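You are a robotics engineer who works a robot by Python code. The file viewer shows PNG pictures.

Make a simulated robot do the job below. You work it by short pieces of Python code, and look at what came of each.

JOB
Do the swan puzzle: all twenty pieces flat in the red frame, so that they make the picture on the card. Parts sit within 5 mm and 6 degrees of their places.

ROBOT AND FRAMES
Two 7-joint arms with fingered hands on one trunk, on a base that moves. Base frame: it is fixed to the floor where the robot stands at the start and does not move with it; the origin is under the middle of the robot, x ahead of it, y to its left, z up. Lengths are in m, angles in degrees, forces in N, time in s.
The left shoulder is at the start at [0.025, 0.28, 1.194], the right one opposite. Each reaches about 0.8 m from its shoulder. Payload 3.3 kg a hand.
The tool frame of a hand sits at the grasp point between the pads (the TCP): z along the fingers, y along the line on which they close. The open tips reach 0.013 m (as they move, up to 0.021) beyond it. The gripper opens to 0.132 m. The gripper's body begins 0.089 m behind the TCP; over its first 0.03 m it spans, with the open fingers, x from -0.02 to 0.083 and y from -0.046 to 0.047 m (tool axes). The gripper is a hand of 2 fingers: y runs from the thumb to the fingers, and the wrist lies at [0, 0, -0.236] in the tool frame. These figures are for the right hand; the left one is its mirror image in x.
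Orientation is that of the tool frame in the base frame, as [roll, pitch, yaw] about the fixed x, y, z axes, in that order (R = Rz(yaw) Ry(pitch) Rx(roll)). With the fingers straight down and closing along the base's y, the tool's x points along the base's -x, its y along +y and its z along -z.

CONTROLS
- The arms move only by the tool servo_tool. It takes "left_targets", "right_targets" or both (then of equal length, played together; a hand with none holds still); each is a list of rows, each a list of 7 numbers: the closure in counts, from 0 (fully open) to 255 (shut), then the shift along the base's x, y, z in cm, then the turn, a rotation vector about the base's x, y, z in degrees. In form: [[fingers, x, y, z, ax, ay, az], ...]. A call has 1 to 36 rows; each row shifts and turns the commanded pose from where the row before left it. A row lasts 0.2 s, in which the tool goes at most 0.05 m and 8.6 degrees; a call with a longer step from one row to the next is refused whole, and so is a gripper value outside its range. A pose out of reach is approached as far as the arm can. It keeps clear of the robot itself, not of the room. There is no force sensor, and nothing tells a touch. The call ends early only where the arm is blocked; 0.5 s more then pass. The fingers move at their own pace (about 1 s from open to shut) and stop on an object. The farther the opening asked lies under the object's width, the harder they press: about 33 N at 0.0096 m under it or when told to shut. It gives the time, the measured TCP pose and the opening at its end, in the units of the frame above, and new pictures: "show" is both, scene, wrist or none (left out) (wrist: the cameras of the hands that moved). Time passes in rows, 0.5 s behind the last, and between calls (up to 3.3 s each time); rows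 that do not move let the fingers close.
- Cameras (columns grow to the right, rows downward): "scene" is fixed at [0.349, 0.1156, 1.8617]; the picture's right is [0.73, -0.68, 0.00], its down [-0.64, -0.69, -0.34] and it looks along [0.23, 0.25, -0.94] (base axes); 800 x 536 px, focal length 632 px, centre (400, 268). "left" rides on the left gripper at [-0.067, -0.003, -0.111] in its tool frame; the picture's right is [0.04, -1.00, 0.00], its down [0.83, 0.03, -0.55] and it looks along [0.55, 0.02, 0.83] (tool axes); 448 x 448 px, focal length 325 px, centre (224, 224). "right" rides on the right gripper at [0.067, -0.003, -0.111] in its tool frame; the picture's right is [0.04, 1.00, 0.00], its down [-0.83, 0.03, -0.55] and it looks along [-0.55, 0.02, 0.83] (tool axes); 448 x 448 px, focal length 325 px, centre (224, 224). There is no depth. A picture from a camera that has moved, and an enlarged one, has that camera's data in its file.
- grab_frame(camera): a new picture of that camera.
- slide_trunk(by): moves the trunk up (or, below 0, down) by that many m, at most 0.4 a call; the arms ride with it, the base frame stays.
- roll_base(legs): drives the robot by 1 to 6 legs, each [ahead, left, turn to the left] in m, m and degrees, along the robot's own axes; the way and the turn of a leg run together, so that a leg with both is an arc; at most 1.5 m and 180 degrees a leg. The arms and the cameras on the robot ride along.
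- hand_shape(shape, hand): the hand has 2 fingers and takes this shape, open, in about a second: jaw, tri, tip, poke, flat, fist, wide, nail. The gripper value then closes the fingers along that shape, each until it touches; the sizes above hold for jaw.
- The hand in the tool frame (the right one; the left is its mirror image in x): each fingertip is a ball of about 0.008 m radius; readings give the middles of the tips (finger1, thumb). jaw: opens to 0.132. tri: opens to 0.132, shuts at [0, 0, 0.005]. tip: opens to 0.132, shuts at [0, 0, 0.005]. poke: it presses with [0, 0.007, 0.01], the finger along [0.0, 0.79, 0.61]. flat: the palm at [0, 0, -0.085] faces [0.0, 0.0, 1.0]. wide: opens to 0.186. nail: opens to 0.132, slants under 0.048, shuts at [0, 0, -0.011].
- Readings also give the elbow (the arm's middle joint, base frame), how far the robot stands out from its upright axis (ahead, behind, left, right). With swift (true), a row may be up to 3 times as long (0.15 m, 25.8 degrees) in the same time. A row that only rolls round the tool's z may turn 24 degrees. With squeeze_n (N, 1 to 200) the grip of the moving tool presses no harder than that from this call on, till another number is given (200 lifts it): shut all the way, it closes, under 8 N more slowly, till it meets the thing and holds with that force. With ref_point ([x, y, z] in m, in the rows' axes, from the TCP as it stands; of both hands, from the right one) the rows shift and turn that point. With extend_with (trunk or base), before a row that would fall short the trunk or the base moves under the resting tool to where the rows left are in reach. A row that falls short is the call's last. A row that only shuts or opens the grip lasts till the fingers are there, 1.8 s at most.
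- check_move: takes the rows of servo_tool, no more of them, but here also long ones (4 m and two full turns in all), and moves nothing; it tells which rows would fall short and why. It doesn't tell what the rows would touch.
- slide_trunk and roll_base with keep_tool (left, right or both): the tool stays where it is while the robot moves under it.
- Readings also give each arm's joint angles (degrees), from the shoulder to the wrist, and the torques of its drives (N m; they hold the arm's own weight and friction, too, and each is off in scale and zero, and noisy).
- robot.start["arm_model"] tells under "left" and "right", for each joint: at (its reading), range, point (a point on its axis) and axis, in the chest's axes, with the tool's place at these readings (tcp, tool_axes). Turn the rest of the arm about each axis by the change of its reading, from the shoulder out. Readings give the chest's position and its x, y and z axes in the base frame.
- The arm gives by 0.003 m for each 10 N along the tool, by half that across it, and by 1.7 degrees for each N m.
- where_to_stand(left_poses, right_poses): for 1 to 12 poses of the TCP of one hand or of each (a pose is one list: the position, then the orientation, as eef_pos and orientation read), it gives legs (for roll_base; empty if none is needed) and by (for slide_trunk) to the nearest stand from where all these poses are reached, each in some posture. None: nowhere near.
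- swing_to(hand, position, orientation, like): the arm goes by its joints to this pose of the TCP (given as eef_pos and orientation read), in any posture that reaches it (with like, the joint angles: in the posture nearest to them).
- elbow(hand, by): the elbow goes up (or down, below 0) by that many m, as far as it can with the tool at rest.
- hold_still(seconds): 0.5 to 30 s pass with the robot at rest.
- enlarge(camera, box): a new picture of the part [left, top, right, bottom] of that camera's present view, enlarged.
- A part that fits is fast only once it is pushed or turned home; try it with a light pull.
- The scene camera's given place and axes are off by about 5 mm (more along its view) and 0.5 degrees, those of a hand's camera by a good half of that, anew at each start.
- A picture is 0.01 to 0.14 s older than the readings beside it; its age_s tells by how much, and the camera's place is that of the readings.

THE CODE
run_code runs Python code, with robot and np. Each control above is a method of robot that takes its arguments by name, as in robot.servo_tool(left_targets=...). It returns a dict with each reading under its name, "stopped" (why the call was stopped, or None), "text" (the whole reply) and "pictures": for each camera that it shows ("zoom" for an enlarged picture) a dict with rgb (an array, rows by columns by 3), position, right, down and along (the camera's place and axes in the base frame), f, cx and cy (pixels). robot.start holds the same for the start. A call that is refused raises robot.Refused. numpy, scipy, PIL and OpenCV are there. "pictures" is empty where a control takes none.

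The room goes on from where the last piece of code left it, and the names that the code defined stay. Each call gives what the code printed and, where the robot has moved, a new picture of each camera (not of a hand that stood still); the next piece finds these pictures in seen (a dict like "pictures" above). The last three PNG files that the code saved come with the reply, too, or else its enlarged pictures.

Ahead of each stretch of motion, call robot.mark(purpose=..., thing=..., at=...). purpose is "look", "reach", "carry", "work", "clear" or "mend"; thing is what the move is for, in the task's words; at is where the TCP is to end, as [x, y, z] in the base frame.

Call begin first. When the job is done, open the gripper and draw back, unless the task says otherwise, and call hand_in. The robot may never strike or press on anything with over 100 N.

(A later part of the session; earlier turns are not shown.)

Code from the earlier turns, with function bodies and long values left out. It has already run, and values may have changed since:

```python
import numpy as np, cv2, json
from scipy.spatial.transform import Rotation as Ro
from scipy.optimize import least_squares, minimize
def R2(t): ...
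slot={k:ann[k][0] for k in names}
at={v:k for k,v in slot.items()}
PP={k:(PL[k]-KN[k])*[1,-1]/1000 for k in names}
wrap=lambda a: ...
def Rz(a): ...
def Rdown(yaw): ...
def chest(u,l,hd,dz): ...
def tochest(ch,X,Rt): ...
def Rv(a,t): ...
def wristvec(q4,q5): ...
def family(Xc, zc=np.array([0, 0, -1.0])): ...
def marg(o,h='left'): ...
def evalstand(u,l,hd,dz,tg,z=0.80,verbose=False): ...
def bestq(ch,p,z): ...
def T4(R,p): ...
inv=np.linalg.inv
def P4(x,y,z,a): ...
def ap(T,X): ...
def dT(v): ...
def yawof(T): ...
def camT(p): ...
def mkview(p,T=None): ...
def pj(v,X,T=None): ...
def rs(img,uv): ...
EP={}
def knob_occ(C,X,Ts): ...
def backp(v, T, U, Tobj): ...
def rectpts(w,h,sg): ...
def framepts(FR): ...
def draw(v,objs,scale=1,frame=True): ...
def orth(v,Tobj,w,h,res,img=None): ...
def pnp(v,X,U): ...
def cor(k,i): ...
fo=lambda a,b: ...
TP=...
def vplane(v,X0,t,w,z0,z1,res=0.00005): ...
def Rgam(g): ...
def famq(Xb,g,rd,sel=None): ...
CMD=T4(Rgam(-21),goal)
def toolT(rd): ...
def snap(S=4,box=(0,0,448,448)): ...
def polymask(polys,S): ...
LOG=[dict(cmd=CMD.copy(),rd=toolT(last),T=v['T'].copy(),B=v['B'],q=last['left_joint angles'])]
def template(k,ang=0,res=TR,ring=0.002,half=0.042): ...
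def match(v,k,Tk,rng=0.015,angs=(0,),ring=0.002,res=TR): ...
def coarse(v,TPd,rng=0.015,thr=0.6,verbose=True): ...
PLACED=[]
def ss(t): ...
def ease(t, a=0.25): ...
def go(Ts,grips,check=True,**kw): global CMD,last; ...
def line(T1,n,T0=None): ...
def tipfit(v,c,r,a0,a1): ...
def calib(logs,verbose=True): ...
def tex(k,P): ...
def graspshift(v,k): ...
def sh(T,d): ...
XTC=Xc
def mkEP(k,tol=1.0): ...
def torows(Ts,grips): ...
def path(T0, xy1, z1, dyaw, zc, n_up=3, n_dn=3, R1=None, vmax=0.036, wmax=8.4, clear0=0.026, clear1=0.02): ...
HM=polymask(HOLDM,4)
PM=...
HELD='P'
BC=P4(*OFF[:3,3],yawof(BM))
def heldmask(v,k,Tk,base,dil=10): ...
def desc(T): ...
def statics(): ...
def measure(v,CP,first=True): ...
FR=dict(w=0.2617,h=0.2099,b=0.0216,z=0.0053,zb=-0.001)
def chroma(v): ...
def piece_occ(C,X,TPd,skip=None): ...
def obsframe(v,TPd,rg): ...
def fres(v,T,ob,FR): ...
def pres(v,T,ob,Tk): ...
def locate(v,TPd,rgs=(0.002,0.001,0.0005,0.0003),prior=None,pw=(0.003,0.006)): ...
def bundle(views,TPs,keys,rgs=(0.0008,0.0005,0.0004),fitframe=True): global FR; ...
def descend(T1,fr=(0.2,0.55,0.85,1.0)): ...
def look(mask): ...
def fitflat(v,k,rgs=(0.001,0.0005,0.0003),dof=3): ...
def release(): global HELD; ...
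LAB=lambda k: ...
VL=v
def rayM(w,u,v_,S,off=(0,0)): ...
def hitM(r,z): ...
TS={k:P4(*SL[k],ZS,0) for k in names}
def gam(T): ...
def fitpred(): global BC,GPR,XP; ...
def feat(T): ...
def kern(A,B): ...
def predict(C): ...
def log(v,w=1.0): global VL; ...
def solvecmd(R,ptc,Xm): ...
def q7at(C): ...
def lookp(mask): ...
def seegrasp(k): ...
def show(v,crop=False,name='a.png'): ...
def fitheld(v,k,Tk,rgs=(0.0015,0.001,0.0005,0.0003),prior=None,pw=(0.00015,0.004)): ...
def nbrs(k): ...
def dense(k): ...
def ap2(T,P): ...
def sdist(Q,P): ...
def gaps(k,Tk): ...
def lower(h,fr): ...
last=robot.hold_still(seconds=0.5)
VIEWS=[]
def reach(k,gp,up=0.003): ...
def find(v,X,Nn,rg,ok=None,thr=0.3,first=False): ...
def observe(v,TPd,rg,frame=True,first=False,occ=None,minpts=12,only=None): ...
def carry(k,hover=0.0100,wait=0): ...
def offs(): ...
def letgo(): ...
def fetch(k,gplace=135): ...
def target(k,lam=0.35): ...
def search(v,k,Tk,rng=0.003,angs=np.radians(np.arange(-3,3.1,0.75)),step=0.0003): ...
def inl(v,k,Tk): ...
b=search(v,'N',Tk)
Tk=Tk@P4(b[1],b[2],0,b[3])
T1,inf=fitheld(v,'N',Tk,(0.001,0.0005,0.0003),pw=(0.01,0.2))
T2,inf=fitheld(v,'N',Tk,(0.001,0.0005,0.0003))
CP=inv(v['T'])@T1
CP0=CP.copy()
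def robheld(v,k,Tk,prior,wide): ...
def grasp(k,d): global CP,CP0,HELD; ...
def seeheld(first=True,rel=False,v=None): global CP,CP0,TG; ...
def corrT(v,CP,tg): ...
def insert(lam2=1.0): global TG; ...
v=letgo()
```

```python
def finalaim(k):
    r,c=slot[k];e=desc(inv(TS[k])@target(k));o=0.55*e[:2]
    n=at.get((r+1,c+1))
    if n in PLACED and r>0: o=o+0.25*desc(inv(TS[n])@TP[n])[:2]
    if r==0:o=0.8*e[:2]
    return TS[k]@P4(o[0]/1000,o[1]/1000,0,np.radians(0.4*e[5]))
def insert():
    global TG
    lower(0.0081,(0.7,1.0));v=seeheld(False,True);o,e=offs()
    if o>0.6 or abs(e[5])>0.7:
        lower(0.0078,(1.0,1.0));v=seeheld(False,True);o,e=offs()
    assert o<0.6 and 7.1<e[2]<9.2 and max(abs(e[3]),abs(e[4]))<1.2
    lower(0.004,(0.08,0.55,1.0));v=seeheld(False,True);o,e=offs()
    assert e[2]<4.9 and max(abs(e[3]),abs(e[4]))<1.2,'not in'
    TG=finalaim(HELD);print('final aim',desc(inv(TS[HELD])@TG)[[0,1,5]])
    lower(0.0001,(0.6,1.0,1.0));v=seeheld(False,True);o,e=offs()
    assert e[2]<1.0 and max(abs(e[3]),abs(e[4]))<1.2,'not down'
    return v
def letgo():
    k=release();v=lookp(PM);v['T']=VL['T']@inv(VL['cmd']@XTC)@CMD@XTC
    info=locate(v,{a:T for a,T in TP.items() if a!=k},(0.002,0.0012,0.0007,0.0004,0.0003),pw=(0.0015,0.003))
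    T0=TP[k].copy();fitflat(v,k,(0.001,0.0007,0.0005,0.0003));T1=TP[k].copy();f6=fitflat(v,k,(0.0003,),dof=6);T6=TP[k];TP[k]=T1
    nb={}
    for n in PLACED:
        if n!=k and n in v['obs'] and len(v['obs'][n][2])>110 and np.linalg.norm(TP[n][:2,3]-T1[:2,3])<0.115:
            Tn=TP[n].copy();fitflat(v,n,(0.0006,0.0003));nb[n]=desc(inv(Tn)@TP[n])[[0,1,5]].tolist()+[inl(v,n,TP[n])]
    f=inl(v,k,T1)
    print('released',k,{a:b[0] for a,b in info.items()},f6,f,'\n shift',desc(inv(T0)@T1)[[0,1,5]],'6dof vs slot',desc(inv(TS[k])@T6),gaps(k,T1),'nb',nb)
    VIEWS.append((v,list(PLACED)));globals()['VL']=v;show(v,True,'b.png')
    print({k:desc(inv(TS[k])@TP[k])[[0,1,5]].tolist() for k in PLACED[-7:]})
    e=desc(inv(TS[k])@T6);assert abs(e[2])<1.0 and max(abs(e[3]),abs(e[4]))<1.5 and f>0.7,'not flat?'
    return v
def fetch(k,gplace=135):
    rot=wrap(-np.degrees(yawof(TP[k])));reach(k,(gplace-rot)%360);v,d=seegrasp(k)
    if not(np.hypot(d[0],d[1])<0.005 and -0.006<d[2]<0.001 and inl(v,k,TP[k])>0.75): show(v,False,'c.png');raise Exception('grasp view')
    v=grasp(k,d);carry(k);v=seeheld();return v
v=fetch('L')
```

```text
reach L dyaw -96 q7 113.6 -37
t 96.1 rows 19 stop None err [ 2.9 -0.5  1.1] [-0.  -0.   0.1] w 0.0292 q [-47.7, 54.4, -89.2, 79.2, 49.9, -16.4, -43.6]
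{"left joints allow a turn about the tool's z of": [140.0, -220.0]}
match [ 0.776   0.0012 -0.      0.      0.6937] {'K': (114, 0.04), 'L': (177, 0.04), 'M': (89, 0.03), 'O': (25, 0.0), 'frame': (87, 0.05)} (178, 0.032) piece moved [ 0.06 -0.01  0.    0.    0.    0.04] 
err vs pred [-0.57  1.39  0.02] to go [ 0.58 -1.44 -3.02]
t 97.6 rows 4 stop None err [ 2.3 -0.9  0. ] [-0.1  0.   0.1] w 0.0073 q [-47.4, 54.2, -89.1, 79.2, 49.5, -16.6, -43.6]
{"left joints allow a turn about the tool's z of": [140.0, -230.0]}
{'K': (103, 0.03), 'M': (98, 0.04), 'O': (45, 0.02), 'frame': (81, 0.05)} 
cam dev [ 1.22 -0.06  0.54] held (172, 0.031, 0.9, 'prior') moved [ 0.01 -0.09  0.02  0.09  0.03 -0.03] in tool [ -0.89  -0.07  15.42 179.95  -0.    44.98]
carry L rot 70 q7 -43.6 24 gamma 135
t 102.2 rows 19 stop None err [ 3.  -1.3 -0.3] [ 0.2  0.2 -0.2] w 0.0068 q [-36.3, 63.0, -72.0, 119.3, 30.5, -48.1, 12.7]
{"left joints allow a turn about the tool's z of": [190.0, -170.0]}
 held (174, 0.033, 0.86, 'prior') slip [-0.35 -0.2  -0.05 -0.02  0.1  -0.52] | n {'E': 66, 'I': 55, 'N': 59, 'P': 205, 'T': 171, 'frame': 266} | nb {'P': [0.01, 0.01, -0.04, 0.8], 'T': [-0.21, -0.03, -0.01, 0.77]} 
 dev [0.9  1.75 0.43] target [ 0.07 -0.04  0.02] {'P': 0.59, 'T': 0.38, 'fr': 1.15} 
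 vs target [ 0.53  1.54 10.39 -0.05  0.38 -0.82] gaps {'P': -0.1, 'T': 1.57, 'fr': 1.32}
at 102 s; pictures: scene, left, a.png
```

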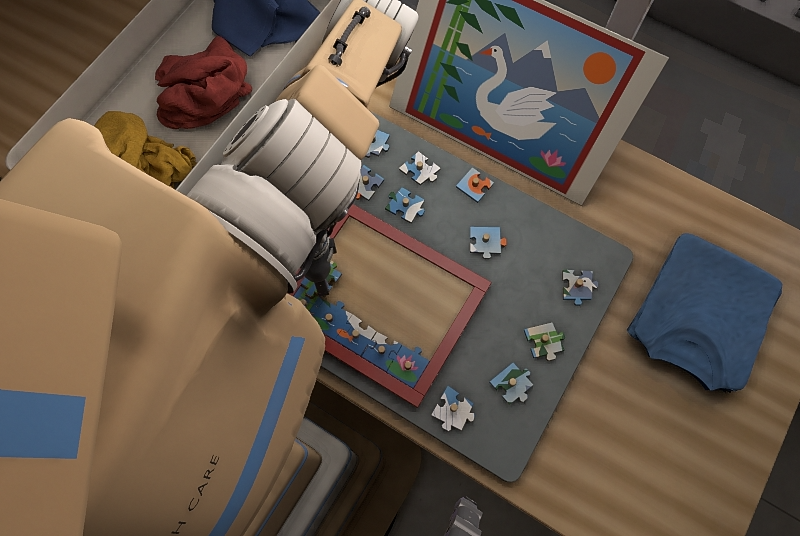

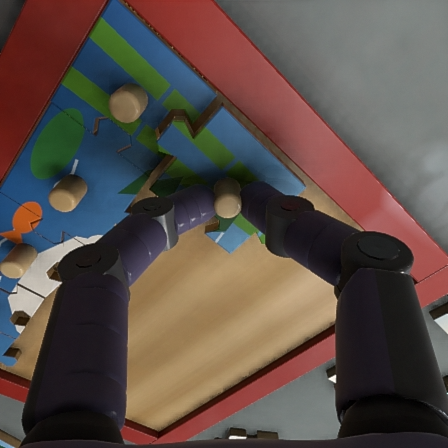

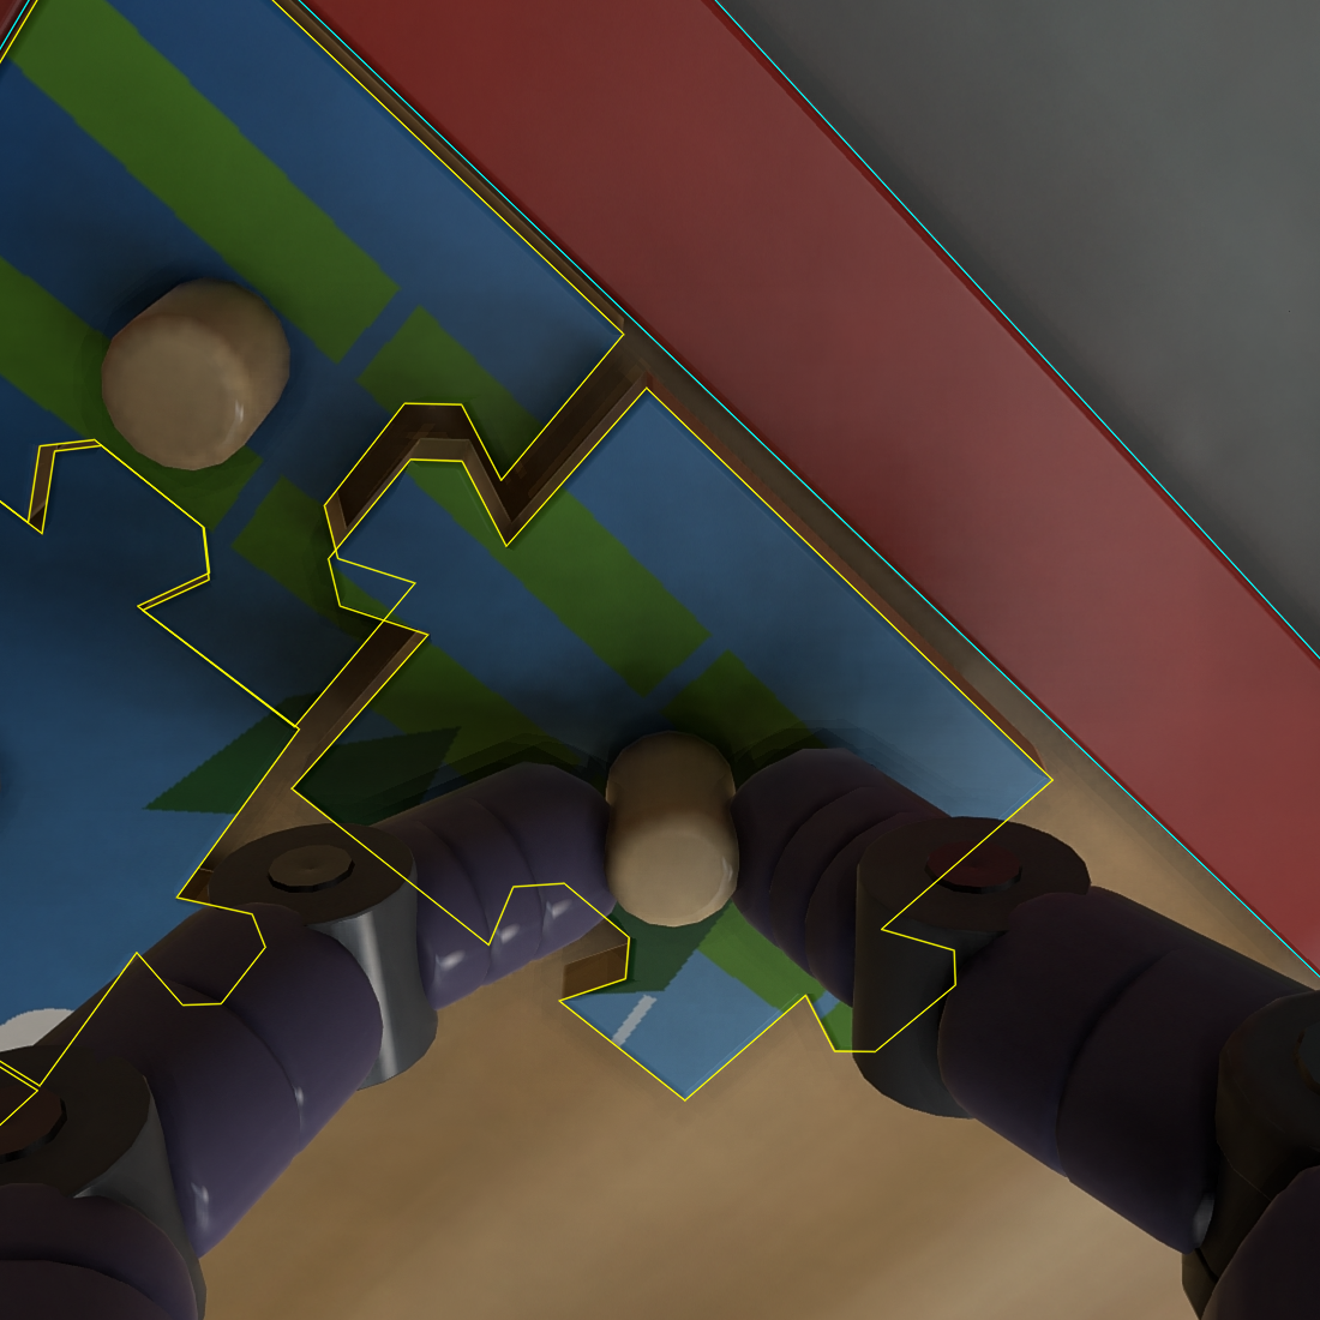

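```python
print(last['robot x, y, heading'],last['chest position'],last['trunk travel left (down, up)'])
prev=None
for L in LOG:
    Ta=L['T']@inv(XTC);Tp=inv(BC)@L['cmd']@XP@inv(XTC);Tr=inv(BC)@L['rd']@XP@inv(XTC)
    e=(Ta[:3,3]-Tp[:3,3])*1000;er=(Ta[:3,3]-Tr[:3,3])*1000;a=np.degrees(Ro.from_matrix(Ta[:3,:3]@Tp[:3,:3].T).as_rotvec())
    st=np.zeros(3) if prev is None else (Tp[:3,3]-prev[:3,3])*1000;prev=Tp
    print((Ta[:3,3]*1000).round(0),round(gam(L['cmd'])),'step',st.round(1),'err',e.round(2),a.round(2),'vs reading',er.round(1))
```

```text
[0.1767, 0.3097, -74.3] [0.1799, 0.3068, 1.3823] [-0.664, 0.097]
[197.  92. 158.] 339 step [0. 0. 0.] err [-1.11 -0.23  0.15] [ 0.04  0.03 -0.11] vs reading [-1.4 -0.3  0.5]
[201.  83.  46.] 339 step [   2.7   -8.3 -112. ] err [-0.48 -0.79  0.45] [ 0.03  0.09 -0.06] vs reading [-0.3 -2.  -0.3]
[200.  87.  15.] 339 step [ -0.6   3.5 -31.3] err [-0.63 -0.57  0.49] [ 0.02  0.13 -0.05] vs reading [-1.9 -1.2 -1.2]
[-106.  -80.   34.] 135 step [-305.6 -166.6   20.2] err [-0.79 -0.96 -0.66] [ 0.16 -0.23 -0.07] vs reading [-1.7 -2.9 -0.1]
[-106.  -81.   54.] 135 step [-0.4  0.6 19. ] err [-0.3  -1.95  0.21] [ 0.02 -0.12 -0.2 ] vs reading [-1.  -1.7  0.5]
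[ 299. -113.   18.] 137 step [404.1 -33.2 -35.9] err [ 0.32 -1.24 -0.15] [-0.13 -0.11 -0.22] vs reading [-0.3 -2.3 -0.9]
[-52. -77.  35.] 135 step [-350.5   35.1   16.9] err [-0.4 -0.5  0.3] [ 0.11 -0.09  0.01] vs reading [-1.1 -2.  -1.6]
[-53. -77.  30.] 135 step [-0.6  0.4 -5.1] err [-0.74 -0.77  0.02] [ 0.08 -0.06 -0.06] vs reading [-1.3 -1.8 -0.3]
[-53. -77.  30.] 135 step [0. 0. 0.] err [-0.82 -0.78  0.12] [ 0.07 -0.03 -0.1 ] vs reading [-1.4 -1.8 -0.3]
[-53. -77.  22.] 135 step [ 0.4  0.3 -8. ] err [-0.92 -0.8   0.33] [ 0.08 -0.06 -0.21] vs reading [-0.8 -0.4 -1.3]
[206. 180.  17.] 312 step [258.6 255.8  -4.2] err [-0.2  -0.16 -0.66] [-0.15 -0.02  0.34] vs reading [-0.5 -0.8  0.4]
[206. 179.  16.] 312 step [-0.4 -0.4 -1.8] err [-0.57  0.16  0.19] [-0.12 -0.02  0.34] vs reading [-0.7 -0.7 -0.2]
[  2. -78.  33.] 135 step [-204.8 -256.4   16.9] err [ 0.71 -0.39  0.31] [ 0.01 -0.01 -0.09] vs reading [-1.2 -0.5  0. ]
[  1. -78.  31.] 135 step [-1.1 -0.4 -2.1] err [ 0.47 -0.13  0.17] [ 0.05 -0.03  0.08] vs reading [-0.3 -1.4  0.1]
[  1. -78.  22.] 135 step [ 0.2 -0.3 -8. ] err [ 0.16  0.24 -0.21] [0.02 0.   0.21] vs reading [-1.  -1.1 -0.8]
[158. 276.  18.] 25 step [157.5 352.7  -4.4] err [ 0.07  1.31 -0.61] [-0.17  0.18  0.11] vs reading [-1.3 -0.2 -0. ]
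[158. 274.  16.] 25 step [-0.4 -1.9 -2.5] err [ 0.08  1.1  -0.21] [-0.18  0.18  0.15] vs reading [-0.9 -0.2  1.5]
[ 51. -76.  33.] 135 step [-107.  -349.8   16.4] err [0.68 0.28 0.49] [ 0.08  0.12 -0.01] vs reading [-0.6 -0.6 -1.7]
[ 51. -78.  30.] 135 step [-0.3 -0.9 -2.2] err [0.41 0.14 0.47] [0.09 0.12 0.16] vs reading [-0.5 -1.3 -0.4]
[ 50. -77.  26.] 135 step [ 0.3  0.1 -4.1] err [-0.21  0.1   0.17] [0.05 0.14 0.32] vs reading [-1.  -2.2 -1. ]
[ 52. -77.  22.] 135 step [ 1.3 -0.6 -3.6] err [0.38 1.01 0.05] [0.05 0.13 0.43] vs reading [-1.2 -0.4  0.4]
[-316.  -96.   17.] 337 step [-368.6  -17.2   -4.3] err [ 0.84 -0.34 -0.56] [ 0.22 -0.05  0.2 ] vs reading [-1.  -1.3 -0.5]
[-317.  -95.   15.] 337 step [-1.4 -0.4 -2.5] err [ 1.4   0.53 -0.45] [ 0.22 -0.07  0.21] vs reading [-0.6 -1.2 -0.7]
[104. -77.  32.] 160 step [422.3  18.2  16.1] err [0.13 1.04 0.52] [-0.23 -0.05 -0.22] vs reading [-1.  -1.9 -0. ]
[102. -77.  31.] 161 step [-2.6 -1.1 -1.2] err [0.14 1.15 0.21] [-0.22  0.17 -0.2 ] vs reading [-0.9 -1.3 -0.5]
[102. -77.  27.] 161 step [ 0.1 -0.1 -4. ] err [0.39 1.42 0.45] [-0.25  0.19 -0.22] vs reading [-1.1 -1.  -1.1]
[102. -78.  23.] 161 step [-0.1 -0.5 -4.2] err [0.16 1.15 0.48] [-0.26  0.18 -0.19] vs reading [-1.  -0.7 -0.9]
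[-292.   63.   18.] 65 step [-393.3  141.4   -3.9] err [-0.63  0.76 -0.37] [ 0.09 -0.08  0.07] vs reading [-1.9 -1.9 -1.5]
[-291.   61.   15.] 65 step [ 0.6 -1.4 -3. ] err [0.58 0.7  0.17] [ 0.11 -0.12  0.09] vs reading [-0.9 -1.2  0.2]
[-103.  -25.   33.] 135 step [187.7 -87.1  17.2] err [0.55 1.27 0.3 ] [ 0.04  0.25 -0.31] vs reading [-1.6 -1.3  0.6]
at 102 s; pictures: none, as the robot has not moved
```

```python
def fitpred():
    global BC,XP,GPR
    B0=BC.copy();n=len(LOG);F=np.array([feat(L['cmd']) for L in LOG]);I=np.arange(n)
    K=0.25*kern(F,F)+0.12*(np.minimum.outer(I,I)+5);Kn=K+np.eye(n)*0.06;Li=inv(np.linalg.cholesky(Kn))
    Kr=0.5*kern(F,F)+1.0*np.eye(n);Lr=inv(np.linalg.cholesky(Kr))
    def un(x): return B0@dT(x[:6]),XTC@dT(x[6:12])
    TA=np.array([L['T']@inv(XTC) for L in LOG]);CM=np.array([L['cmd'] for L in LOG])
    def errs(x):
        B,X=un(x);Tp=inv(B)@CM@X@inv(XTC)
        return np.c_[TA[:,:3,3]-Tp[:,:3,3],Ro.from_matrix(TA[:,:3,:3]@Tp[:,:3,:3].transpose(0,2,1)).as_rotvec()]
    def f(x):
        E=errs(x);return np.r_[(Li@E[:,:3]*1000).ravel(),(Lr@E[:,3:]/0.002).ravel(),x[6:9]/0.001,x[9:12]/0.003,x[3:5]/0.003]
    r=least_squares(f,np.zeros(12),x_scale=1e-3);BC,XP=un(r.x);E=errs(r.x)
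    GPR=(F,np.linalg.solve(Kn,E[:,:3]),np.linalg.solve(Kr,E[:,3:]),0.12*(I+5));return E
def predict(C):
    Tp=inv(BC)@C@XP@inv(XTC);kk=kern(feat(C)[None],GPR[0])[0]
    return T4(Ro.from_rotvec(0.5*kk@GPR[2]).as_matrix()@Tp[:3,:3],Tp[:3,3]+(0.25*kk+GPR[3])@GPR[1])@XTC
fitpred();print(((predict(CMD)-VL['T'])[:3,3]*1000).round(2))
v=insert();v=letgo();v=fetch('G')
```

```text
[-0.36 -0.31 -0.22]
lower [-1.6   0.08 -2.29]
t 102.9 rows 2 stop None err [ 2.3 -1.3 -0. ] [-0.1 -0.2 -0. ] w 0.0068 q [-36.6, 61.9, -72.1, 118.5, 31.9, -47.9, 12.4]
{"left joints allow a turn about the tool's z of": [190.0, -170.0]}
 held (175, 0.03, 0.85, 'prior') slip [-0.01 -0.01  0.    0.01 -0.   -0.02] | n {'E': 67, 'I': 50, 'N': 47, 'P': 137, 'T': 172, 'frame': 240} | nb {'P': [0.0, 0.01, 0.02, 0.71], 'T': [0.01, -0.01, -0.03, 0.74]} 
 dev [-0.31 -0.18 -0.29] target [ 0.06 -0.03  0.02] {'P': 0.59, 'T': 0.39, 'fr': 1.14} 
 vs target [-0.31 -0.19  7.82  0.12  0.03  0.16] gaps {'P': 0.45, 'T': 0.32, 'fr': 0.77}
lower [ 0.26 -0.25 -3.82]
t 104.0 rows 3 stop None err [ 2.9 -0.5  0.5] [-0.1 -0.2  0.1] w 0.0068 q [-36.1, 61.6, -71.8, 117.7, 30.7, -47.7, 13.3]
{"left joints allow a turn about the tool's z of": [190.0, -170.0]}
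 held (174, 0.013, 0.89, 'free') slip [-0.02 -0.03 -0.09  0.04  0.43 -0.3 ] | n {'E': 72, 'I': 49, 'N': 37, 'P': 135, 'T': 157, 'frame': 241} | nb {'P': [0.0, 0.01, -0.02, 0.72], 'T': [0.01, 0.0, 0.02, 0.72]} 
 dev [0.83 0.1  0.11] target [ 0.07 -0.01  0.02] {'P': 0.59, 'T': 0.42, 'fr': 1.15} 
 vs target [ 0.81  0.06  4.01  0.19  0.46 -0.15] gaps {'P': -0.1, 'T': 0.37, 'fr': 1.91}
final aim [-0.1   0.07  0.01]
lower [-0.25  0.92 -3.91]
t 104.7 rows 3 stop None err [ 2.7 -1.5  0.5] [-0.1 -0.2 -0. ] w 0.0069 q [-35.9, 61.0, -71.8, 116.7, 30.3, -47.4, 13.5]
{"left joints allow a turn about the tool's z of": [200.0, -170.0]}
 held (173, 0.031, 0.85, 'prior') slip [ 0.1   0.11  0.07  0.06 -0.09  0.16] | n {'E': 69, 'I': 43, 'N': 24, 'P': 146, 'T': 139, 'frame': 198} | nb {'P': [0.01, 0.0, -0.02, 0.71], 'T': [-0.01, 0.01, 0.04, 0.71]} 
 dev [-0.4  -0.42 -0.03] target [ 0.08 -0.01  0.02] {'P': 0.59, 'T': 0.43, 'fr': 1.16} 
 vs target [-0.45 -0.22  0.13  0.26  0.34  0.04] gaps {'P': 0.27, 'T': 0.39, 'fr': 0.7}
t 106.9 rows 5 stop None err [ 3.  -1.   0.7] [ 0.  0. -0.] w 0.028 q [-39.3, 64.6, -72.6, 124.2, 37.4, -49.1, 8.0]
{"left joints allow a turn about the tool's z of": [180.0, -170.0]}
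released L {'D': 42, 'E': 38, 'G': 82, 'H': 162, 'I': 114, 'N': 58, 'P': 218, 'R': 19, 'T': 213, 'frame': 363} (253, 0.028) 0.9 
 shift [ 0.02 -0.19 -0.02] 6dof vs slot [-0.36 -0.41  0.05 -0.18  0.09  0.02] {'P': 0.19, 'T': 0.33, 'fr': 0.73} nb {'P': [-0.02, -0.0, 0.01, 0.82], 'T': [0.0, 0.01, -0.07, 0.79]}
{'P': [0.06, -0.19, -0.07], 'T': [-0.58, 0.32, 0.17], 'I': [-0.7, 0.49, -0.24], 'E': [0.6, 0.19, 0.04], 'N': [0.69, -0.37, 0.1], 'L': [-0.35, -0.42, 0.04]}
reach G dyaw -4 q7 8.0 41
t 109.8 rows 13 stop None err [ 2.7 -1.7  0.4] [ 0.2 -0.   0.1] w 0.0279 q [-30.5, 82.9, -65.1, 95.0, 5.9, -11.4, 38.2]
{"left joints allow a turn about the tool's z of": [210.0, -130.0]}
match [ 0.8261 -0.0006 -0.0009  0.      0.71  ] {'C': (114, 0.03), 'D': (181, 0.03), 'F': (127, 0.03), 'G': (213, 0.03), 'H': (75, 0.03), 'frame': (83, 0.03)} (212, 0.031) piece moved [-0.01  0.01  0.    0.    0.   -0.04] 
err vs pred [0.48 0.75 0.33] to go [-0.48 -0.76 -3.33]
t 111.3 rows 4 stop None err [ 3.1 -2.3  0.8] [ 0.3 -0.1  0.1] w 0.0088 q [-30.2, 82.2, -65.0, 94.4, 5.6, -11.4, 38.0]
{"left joints allow a turn about the tool's z of": [210.0, -130.0]}
{'C': (103, 0.03), 'D': (178, 0.04), 'F': (127, 0.03), 'H': (67, 0.03), 'frame': (126, 0.17)} 
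cam dev [-0.11  0.14  0.02] held (190, 0.03, 0.79, 'prior') moved [ 0.46 -0.47  0.03 -0.01 -0.05  0.08] in tool [  0.28   0.25  14.89 179.94   0.18  44.92]
carry G rot 3 q7 38.0 38 gamma 135
t 114.7 rows 16 stop None err [ 3.8 -0.1  0.1] [-0.  -0.1 -0. ] w 0.0077 q [-27.8, 65.3, -69.0, 121.5, 14.5, -52.8, 25.1]
{"left joints allow a turn about the tool's z of": [200.0, -200.0]}
 held (193, 0.047, 0.78, 'prior') slip [ 0.19 -0.36 -0.04 -0.13 -0.06  0.05] | n {'E': 62, 'H': 136, 'I': 191, 'L': 199, 'N': 49, 'P': 108, 'R': 23, 'T': 227, 'frame': 77} | nb {'T': [0.04, 0.0, -0.02, 0.84], 'L': [-0.01, 0.02, 0.0, 0.91]} 
 dev [-0.58  0.35 -0.58] target [-0.39  0.18  0.32] {'T': 0.29, 'L': 0.31, 'P': 1.0, 'I': 0.55, 'fr': 40.79} 
 vs target [-0.4  -0.02  9.38 -0.03 -0.36 -0.06] gaps {'T': 0.46, 'L': 0.06, 'P': 0.94, 'I': 0.87, 'fr': 40.38}
at 115 s; pictures: scene, left, b.png, a.png
```

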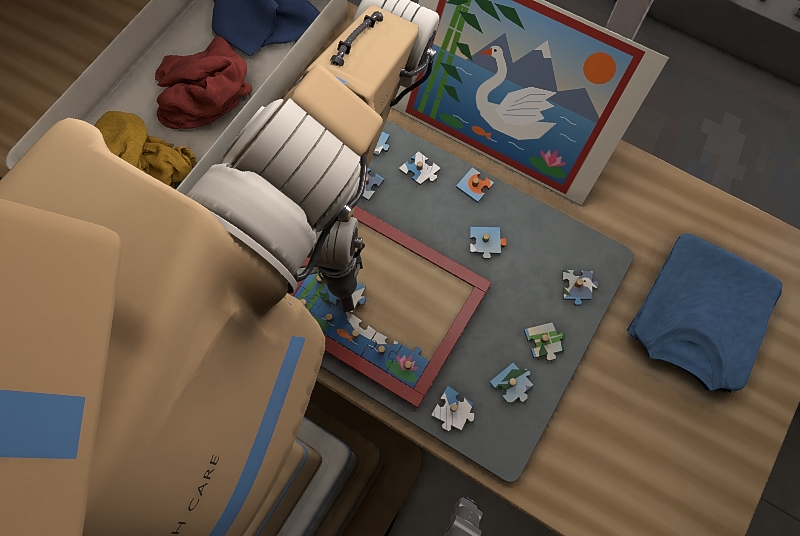

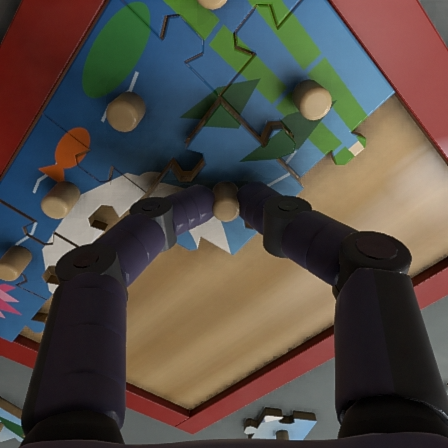

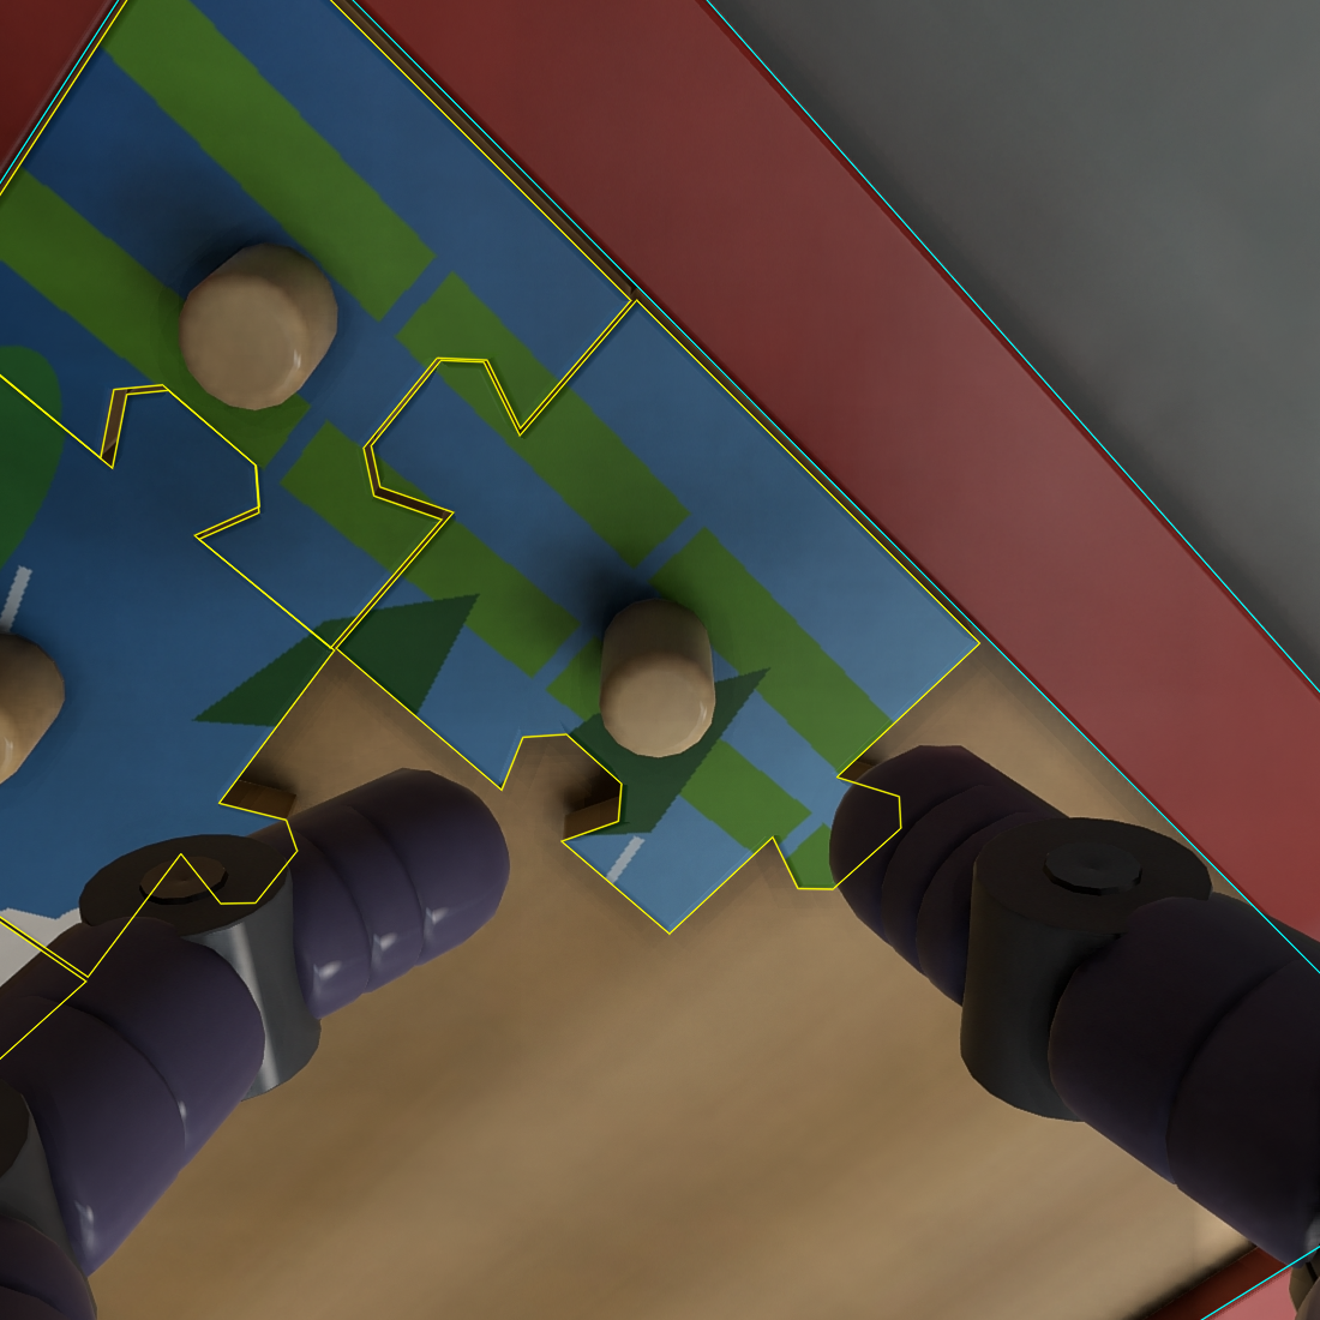

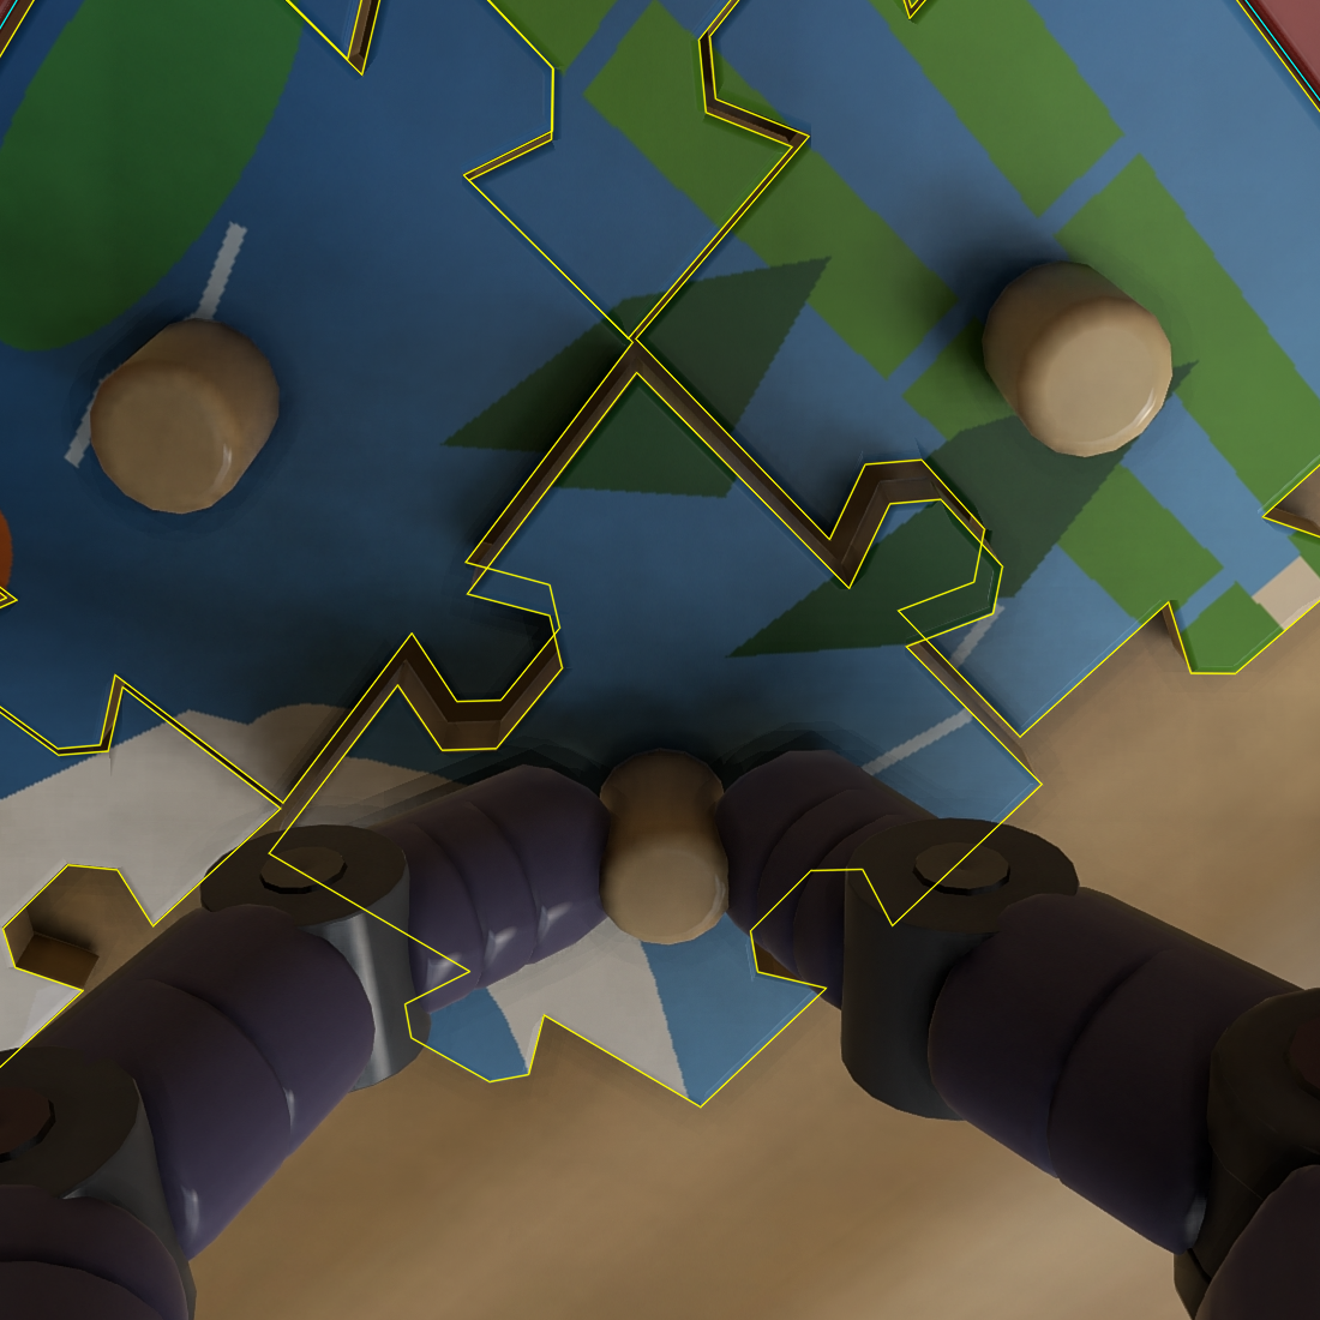

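```python
Rc=np.array(last['chest axes']).T
for a,b in zip(LOG[:-1],LOG[1:]):
    st=BC[:3,:3].T@(b['cmd'][:3,3]-a['cmd'][:3,3])*1000
    if np.linalg.norm(st)>35: print('--');continue
    pred=a['T']@inv(a['cmd']@XTC)@b['cmd'];Ta=b['T']@inv(XTC);dv=(Ta-pred)[:3,3]*1000
    dr=np.degrees(Ro.from_matrix(Ta[:3,:3]@pred[:3,:3].T).as_rotvec())
    cr=np.degrees(Ro.from_matrix(BC[:3,:3].T@b['cmd'][:3,:3]@a['cmd'][:3,:3].T@BC[:3,:3]).as_rotvec())
    ea=(BC[:3,:3].T@(a['rd'][:3,3]-a['cmd'][:3,3])*1000);eb=(BC[:3,:3].T@(b['rd'][:3,3]-b['cmd'][:3,3])*1000)
    print('step',st.round(2),'yaw',cr[2].round(2),'dev',dv.round(2),dr.round(2),'dq',(np.array(b['q'])-a['q']).round(1),'rd',ea.round(1),eb.round(1))
```

```text
--
step [ -0.62   3.51 -31.29] yaw 0.0 dev [-0.09  0.22  0.03] [-0.01  0.04  0.01] dq [-5.1 -4.  -0.4 -7.4  5.4  2.1 -1.9] rd [-0.2  1.2  0.8] [1.2 0.7 1.7]
--
step [-0.43  0.58 19.03] yaw 0.08 dev [ 0.57 -0.92  0.87] [-0.13  0.12 -0.12] dq [ -2.7   0.1  -0.1   4.7  10.4   0.  -11. ] rd [ 0.9  1.9 -0.5] [ 0.8 -0.2 -0.2]
--
--
step [-0.6   0.36 -5.06] yaw 0.1 dev [-0.35 -0.28 -0.27] [-0.03  0.03 -0.06] dq [-0.1 -0.3  0.7 -1.4 -2.2  0.7  2. ] rd [0.7 1.5 1.9] [0.5 1.1 0.3]
step [0. 0. 0.] yaw -0.0 dev [-0.08 -0.01  0.09] [-0.    0.03 -0.05] dq [ 0.   0.1  0.   0.1 -0.1  0.   0. ] rd [0.5 1.1 0.3] [0.5 1.1 0.4]
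step [ 0.43  0.29 -8.02] yaw 0.1 dev [-0.1  -0.04  0.21] [ 0.01 -0.03 -0.11] dq [-0.2 -0.5  1.2 -1.9 -3.5  0.9  2.8] rd [0.5 1.1 0.4] [-0.1 -0.4  1.7]
--
step [-0.36 -0.4  -1.8 ] yaw -0.0 dev [-0.37  0.33  0.85] [ 0.03 -0.   -0.  ] dq [-0.2  0.   0.   0.   0.2 -0.2  0. ] rd [ 0.3  0.6 -1.1] [0.1 0.9 0.4]
--
step [-1.1  -0.4  -2.15] yaw -0.16 dev [-0.24  0.27 -0.14] [ 0.03 -0.02  0.16] dq [-0.2 -0.2 -0.4 -0.5  1.3  0.1 -0.9] rd [1.9 0.1 0.3] [0.8 1.3 0.1]
step [ 0.23 -0.28 -7.96] yaw -0.17 dev [-0.32  0.35 -0.38] [-0.02  0.03  0.13] dq [-0.5 -0.8 -0.3 -2.1  1.8  1.1 -1.3] rd [0.8 1.3 0.1] [1.2 1.4 0.6]
--
step [-0.41 -1.87 -2.53] yaw 0.0 dev [ 0.01 -0.2   0.39] [-0.02  0.01  0.04] dq [-0.3 -0.2  0.2  0.2  0.3 -0.4  0.3] rd [ 1.3  1.5 -0.6] [ 0.9  1.3 -1.7]
--
step [-0.33 -0.87 -2.18] yaw -0.14 dev [-0.27 -0.15 -0.02] [0.01 0.   0.18] dq [-0.3 -0.3 -0.1 -0.5  0.7 -0.1 -0.4] rd [1.3 0.9 2.2] [0.9 1.4 0.9]
step [ 0.27  0.14 -4.08] yaw -0.17 dev [-0.61 -0.05 -0.3 ] [-0.04  0.02  0.15] dq [-0.5 -0.1 -0.3 -1.   1.9  0.3 -1.8] rd [0.9 1.4 0.9] [0.8 2.3 1.2]
step [ 1.28 -0.56 -3.61] yaw -0.06 dev [ 0.6   0.89 -0.12] [ 0.01 -0.01  0.12] dq [-0.1 -0.3  0.1 -1.1  0.7  0.6 -0.8] rd [0.8 2.3 1.2] [ 1.5  1.4 -0.3]
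--
step [-1.41 -0.43 -2.46] yaw -0.0 dev [0.55 0.87 0.12] [ 0.   -0.01  0.01] dq [ 0.1 -0.2  0.1 -0.8 -0.6  0.2  0.6] rd [ 1.8  1.  -0.1] [2.  1.8 0.3]
--
step [-2.57 -1.07 -1.24] yaw 1.11 dev [ 0.01  0.12 -0.32] [0.   0.22 0.02] dq [-2.6  1.6 -0.3  1.1  7.2 -1.2 -4.3] rd [1.1 2.9 0.6] [1.  2.4 0.7]
step [ 0.09 -0.09 -3.99] yaw 0.02 dev [0.27 0.28 0.24] [-0.03  0.02 -0.02] dq [-0.2 -0.1 -0.2 -0.9  1.8  0.2 -1.8] rd [1.  2.4 0.7] [1.5 2.5 1.6]
step [-0.07 -0.53 -4.15] yaw -0.01 dev [-0.22 -0.25  0.03] [-0.   -0.01  0.03] dq [-0.3 -0.3 -0.3 -0.9  2.   0.1 -1.8] rd [1.5 2.5 1.6] [1.2 1.9 1.3]
--
step [ 0.58 -1.44 -3.02] yaw 0.0 dev [ 1.2  -0.07  0.54] [ 0.03 -0.03  0.02] dq [ 0.3 -0.2  0.1  0.  -0.4 -0.2  0. ] rd [1.2 2.6 1.1] [1.5 1.9 0. ]
--
step [-0.51 -1.52 -2.29] yaw 0.82 dev [-0.41 -0.22 -0.28] [ 0.16 -0.35  0.18] dq [-0.3 -1.1 -0.1 -0.8  1.4  0.2 -0.3] rd [ 2.1  2.6 -0.3] [ 1.9  1.9 -0. ]
step [ 0.31  0.17 -3.82] yaw -0.16 dev [0.82 0.1  0.11] [ 0.03 -0.    0.15] dq [ 0.5 -0.3  0.3 -0.8 -1.2  0.2  0.9] rd [ 1.9  1.9 -0. ] [1.3 2.6 0.5]
step [-0.95  0.01 -3.91] yaw 0.13 dev [-0.41 -0.42 -0.03] [ 0.01 -0.03 -0.11] dq [ 0.2 -0.6  0.  -1.  -0.4  0.3  0.2] rd [1.3 2.6 0.5] [2.2 2.2 0.5]
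--
step [-0.48 -0.75 -3.33] yaw -0.0 dev [-0.11  0.14  0.03] [ 0.02  0.04 -0.01] dq [ 0.3 -0.7  0.1 -0.6 -0.3  0.  -0.2] rd [2.4 2.1 0.4] [3.1 2.4 0.8]
--
at 115 s; pictures: none, as the robot has not moved
```

```python
def bias():
    # mean offset of the hand over the last short steps, relative to the latest one
    E=[];W=[];w=1.0
    for i in range(len(LOG)-1,0,-1):
        L=LOG[i];pred=LOG[-1]['T']@inv(LOG[-1]['cmd']@XTC)@L['cmd'];far=np.linalg.norm(L['cmd'][:3,3]-LOG[i-1]['cmd'][:3,3])>0.03
        E.append((L['T']@inv(XTC)-pred)[:3,3]);W.append(w*(0.6 if far else 1));w*=0.75
        if far:break
    return np.average(E,0,W)
def lower(h,fr):
    b=bias();T1=sh(corrT(VL,CP,sh(TG,[0,0,h])),-BC[:3,:3]@b);print('lower',((T1[:3,3]-CMD[:3,3])*1000).round(2),'bias',(b*1000).round(2));go(descend(T1,fr),255)
def insert():
    global TG
    lower(0.0081,(0.7,1.0));v=seeheld(False,True);o,e=offs()
    if o>0.9 or abs(e[5])>0.7:
        lower(0.0078,(1.0,1.0));v=seeheld(False,True);o,e=offs()
    assert o<0.9 and 7.1<e[2]<9.2 and max(abs(e[3]),abs(e[4]))<1.2
    lower(0.004,(0.08,0.55,1.0));v=seeheld(False,True);o,e=offs()
    assert e[2]<4.9 and max(abs(e[3]),abs(e[4]))<1.2,'not in'
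    TG=finalaim(HELD);print('final aim',desc(inv(TS[HELD])@TG)[[0,1,5]])
    lower(0.0001,(0.6,1.0,1.0));v=seeheld(False,True);o,e=offs()
    assert e[2]<1.0 and max(abs(e[3]),abs(e[4]))<1.2,'not down'
    return v
v=insert();v=letgo();v=fetch('C')
```

```text
lower [ 0.13 -0.36 -1.28] bias [ 0. -0. -0.]
t 115.2 rows 2 stop None err [ 2.7 -1.2  0.5] [-0.1 -0.  -0. ] w 0.0077 q [-27.6, 65.2, -68.9, 121.5, 14.2, -52.9, 25.3]
{"left joints allow a turn about the tool's z of": [200.0, -200.0]}
 held (192, 0.043, 0.75, 'prior') slip [-0.   -0.01  0.    0.    0.   -0.  ] | n {'E': 62, 'H': 135, 'I': 192, 'L': 220, 'N': 48, 'P': 113, 'R': 23, 'T': 224, 'frame': 81} | nb {'T': [0.0, 0.0, -0.01, 0.89], 'L': [-0.01, 0.01, 0.01, 0.82]} 
 dev [ 0.43 -0.4   0.94] target [-0.39  0.19  0.32] {'T': 0.3, 'L': 0.31, 'P': 1.01, 'I': 0.56, 'fr': 40.78} 
 vs target [ 0.41 -0.41  9.04 -0.03 -0.36 -0.03] gaps {'T': -0.26, 'L': 0.5, 'P': 0.93, 'I': -0.0, 'fr': 41.19}
lower [ 0.2   0.37 -4.75] bias [-0.13  0.12 -0.29]
t 116.2 rows 3 stop None err [ 4.3 -1.7  1.1] [-0.1 -0.  -0. ] w 0.0077 q [-27.3, 64.5, -68.8, 120.2, 13.4, -52.4, 25.7]
{"left joints allow a turn about the tool's z of": [210.0, -200.0]}
 held (202, 0.047, 0.75, 'prior') slip [-0.04  0.02  0.01  0.05 -0.    0.01] | n {'E': 52, 'H': 93, 'I': 163, 'L': 186, 'N': 54, 'P': 126, 'R': 21, 'T': 204, 'frame': 69} | nb {'T': [0.08, -0.23, -0.02, 0.95], 'L': [-0.02, 0.01, 0.02, 0.91]} 
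 dev [ 0.18 -0.36 -0.26] target [-0.38  0.05  0.26] {'T': 0.44, 'L': 0.41, 'P': 0.9, 'I': 0.45, 'fr': 40.8} 
 vs target [ 0.25 -0.3   4.03 -0.   -0.37  0.03] gaps {'T': 0.05, 'L': 0.5, 'P': 0.8, 'I': 0.1, 'fr': 41.05}
final aim [-0.38  0.15  0.1 ]
lower [ 0.12  0.16 -3.92] bias [-0.16  0.25 -0.01]
t 116.9 rows 3 stop None err [ 2.8 -2.   1.3] [-0.  -0.1  0.1] w 0.0077 q [-27.2, 64.0, -68.8, 119.3, 13.2, -52.0, 25.8]
{"left joints allow a turn about the tool's z of": [210.0, -210.0]}
 held (181, 0.052, 0.74, 'prior') slip [ 0.12  0.01 -0.1  -0.1   0.27 -0.17] | n {'E': 44, 'H': 39, 'I': 141, 'L': 185, 'N': 65, 'P': 124, 'R': 20, 'T': 211, 'frame': 40} | nb {'T': [0.01, -0.03, -0.02, 0.9], 'L': [-0.02, 0.01, 0.01, 0.93]} 
 dev [-0.87  0.12  0.15] target [-0.38  0.04  0.26] {'T': 0.47, 'L': 0.43, 'P': 0.89, 'I': 0.44, 'fr': 40.79} 
 vs target [-0.6   0.01  0.17 -0.06 -0.06 -0.17] gaps {'T': 0.24, 'L': 0.03, 'P': 0.91, 'I': 1.06, 'fr': 40.18}
t 119.0 rows 5 stop None err [ 3.2 -0.4  0.7] [ 0.1 -0.   0.2] w 0.0279 q [-29.4, 68.3, -69.1, 126.7, 17.2, -54.7, 23.6]
{"left joints allow a turn about the tool's z of": [200.0, -150.0]}
released G {'E': 88, 'H': 225, 'I': 231, 'L': 236, 'P': 125, 'R': 19, 'T': 302, 'frame': 254} (252, 0.027) 0.82 
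 shift [0.06 0.1  0.02] 6dof vs slot [-0.91  0.16 -0.05  0.03  0.02  0.11] {'T': 0.29, 'L': 0.03, 'P': 0.95, 'I': 1.24, 'fr': 40.25} nb {'P': [-0.05, -0.02, 0.17, 0.79], 'T': [0.01, -0.01, 0.05, 0.93], 'I': [0.09, -0.05, -0.33, 0.93], 'L': [-0.04, 0.01, 0.01, 0.7]}
{'P': [0.01, -0.2, 0.11], 'T': [-0.44, 0.06, 0.15], 'I': [-0.61, 0.43, -0.56], 'E': [0.6, 0.19, 0.04], 'N': [0.69, -0.37, 0.1], 'L': [-0.44, -0.37, 0.09], 'G': [-0.92, 0.15, 0.1]}
reach C dyaw 76 q7 23.6 123
t 122.5 rows 17 stop None err [2.2 0.1 1. ] [-0.   0.1  0. ] w 0.0281 q [-32.0, 81.1, -65.6, 76.0, 8.0, 6.4, 118.9]
{"left joints allow a turn about the tool's z of": [300.0, -50.0]}
match [ 0.7757 -0.0006 -0.0006  0.      0.7406] {'B': (33, 0.03), 'C': (223, 0.03), 'D': (91, 0.0), 'F': (86, 0.03)} (223, 0.03) piece moved [ 0.    0.01  0.    0.    0.   -0.01] 
err vs pred [-0.45  0.6  -0.  ] to go [ 0.43 -0.56 -3.  ]
t 124.3 rows 4 stop None err [ 2.6 -0.3 -0.2] [0.1 0.2 0. ] w 0.0128 q [-31.5, 80.4, -65.4, 75.4, 7.3, 6.3, 118.5]
{"left joints allow a turn about the tool's z of": [300.0, -60.0]}
{'B': (44, 0.03), 'D': (87, 0.0), 'F': (77, 0.0)} 
cam dev [-0.23 -0.29 -0.5 ] held (181, 0.03, 0.93, 'prior') moved [-0.24  0.36 -0.02 -0.05  0.06  0.05] in tool [  0.51  -0.68  14.41 179.94   0.11  44.86]
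Traceback (most recent call last):
  File "code59", line 24, in <module>
    v=insert();v=letgo();v=fetch('C')
                           ~~~~~^^^^^
  File "code55", line 37, in fetch
    v=grasp(k,d);carry(k);v=seeheld();return v
  File "code54", line 16, in grasp
    assert 0.005<last['left_grip_width']<0.0125 and inf[2]>0.75
           ^^^^^^^^^^^^^^^^^^^^^^^^^^^^^^^^^^^^^^^^^^^^^^^^^^^^
AssertionError
at 124 s; pictures: scene, left, b.png, a.png
```

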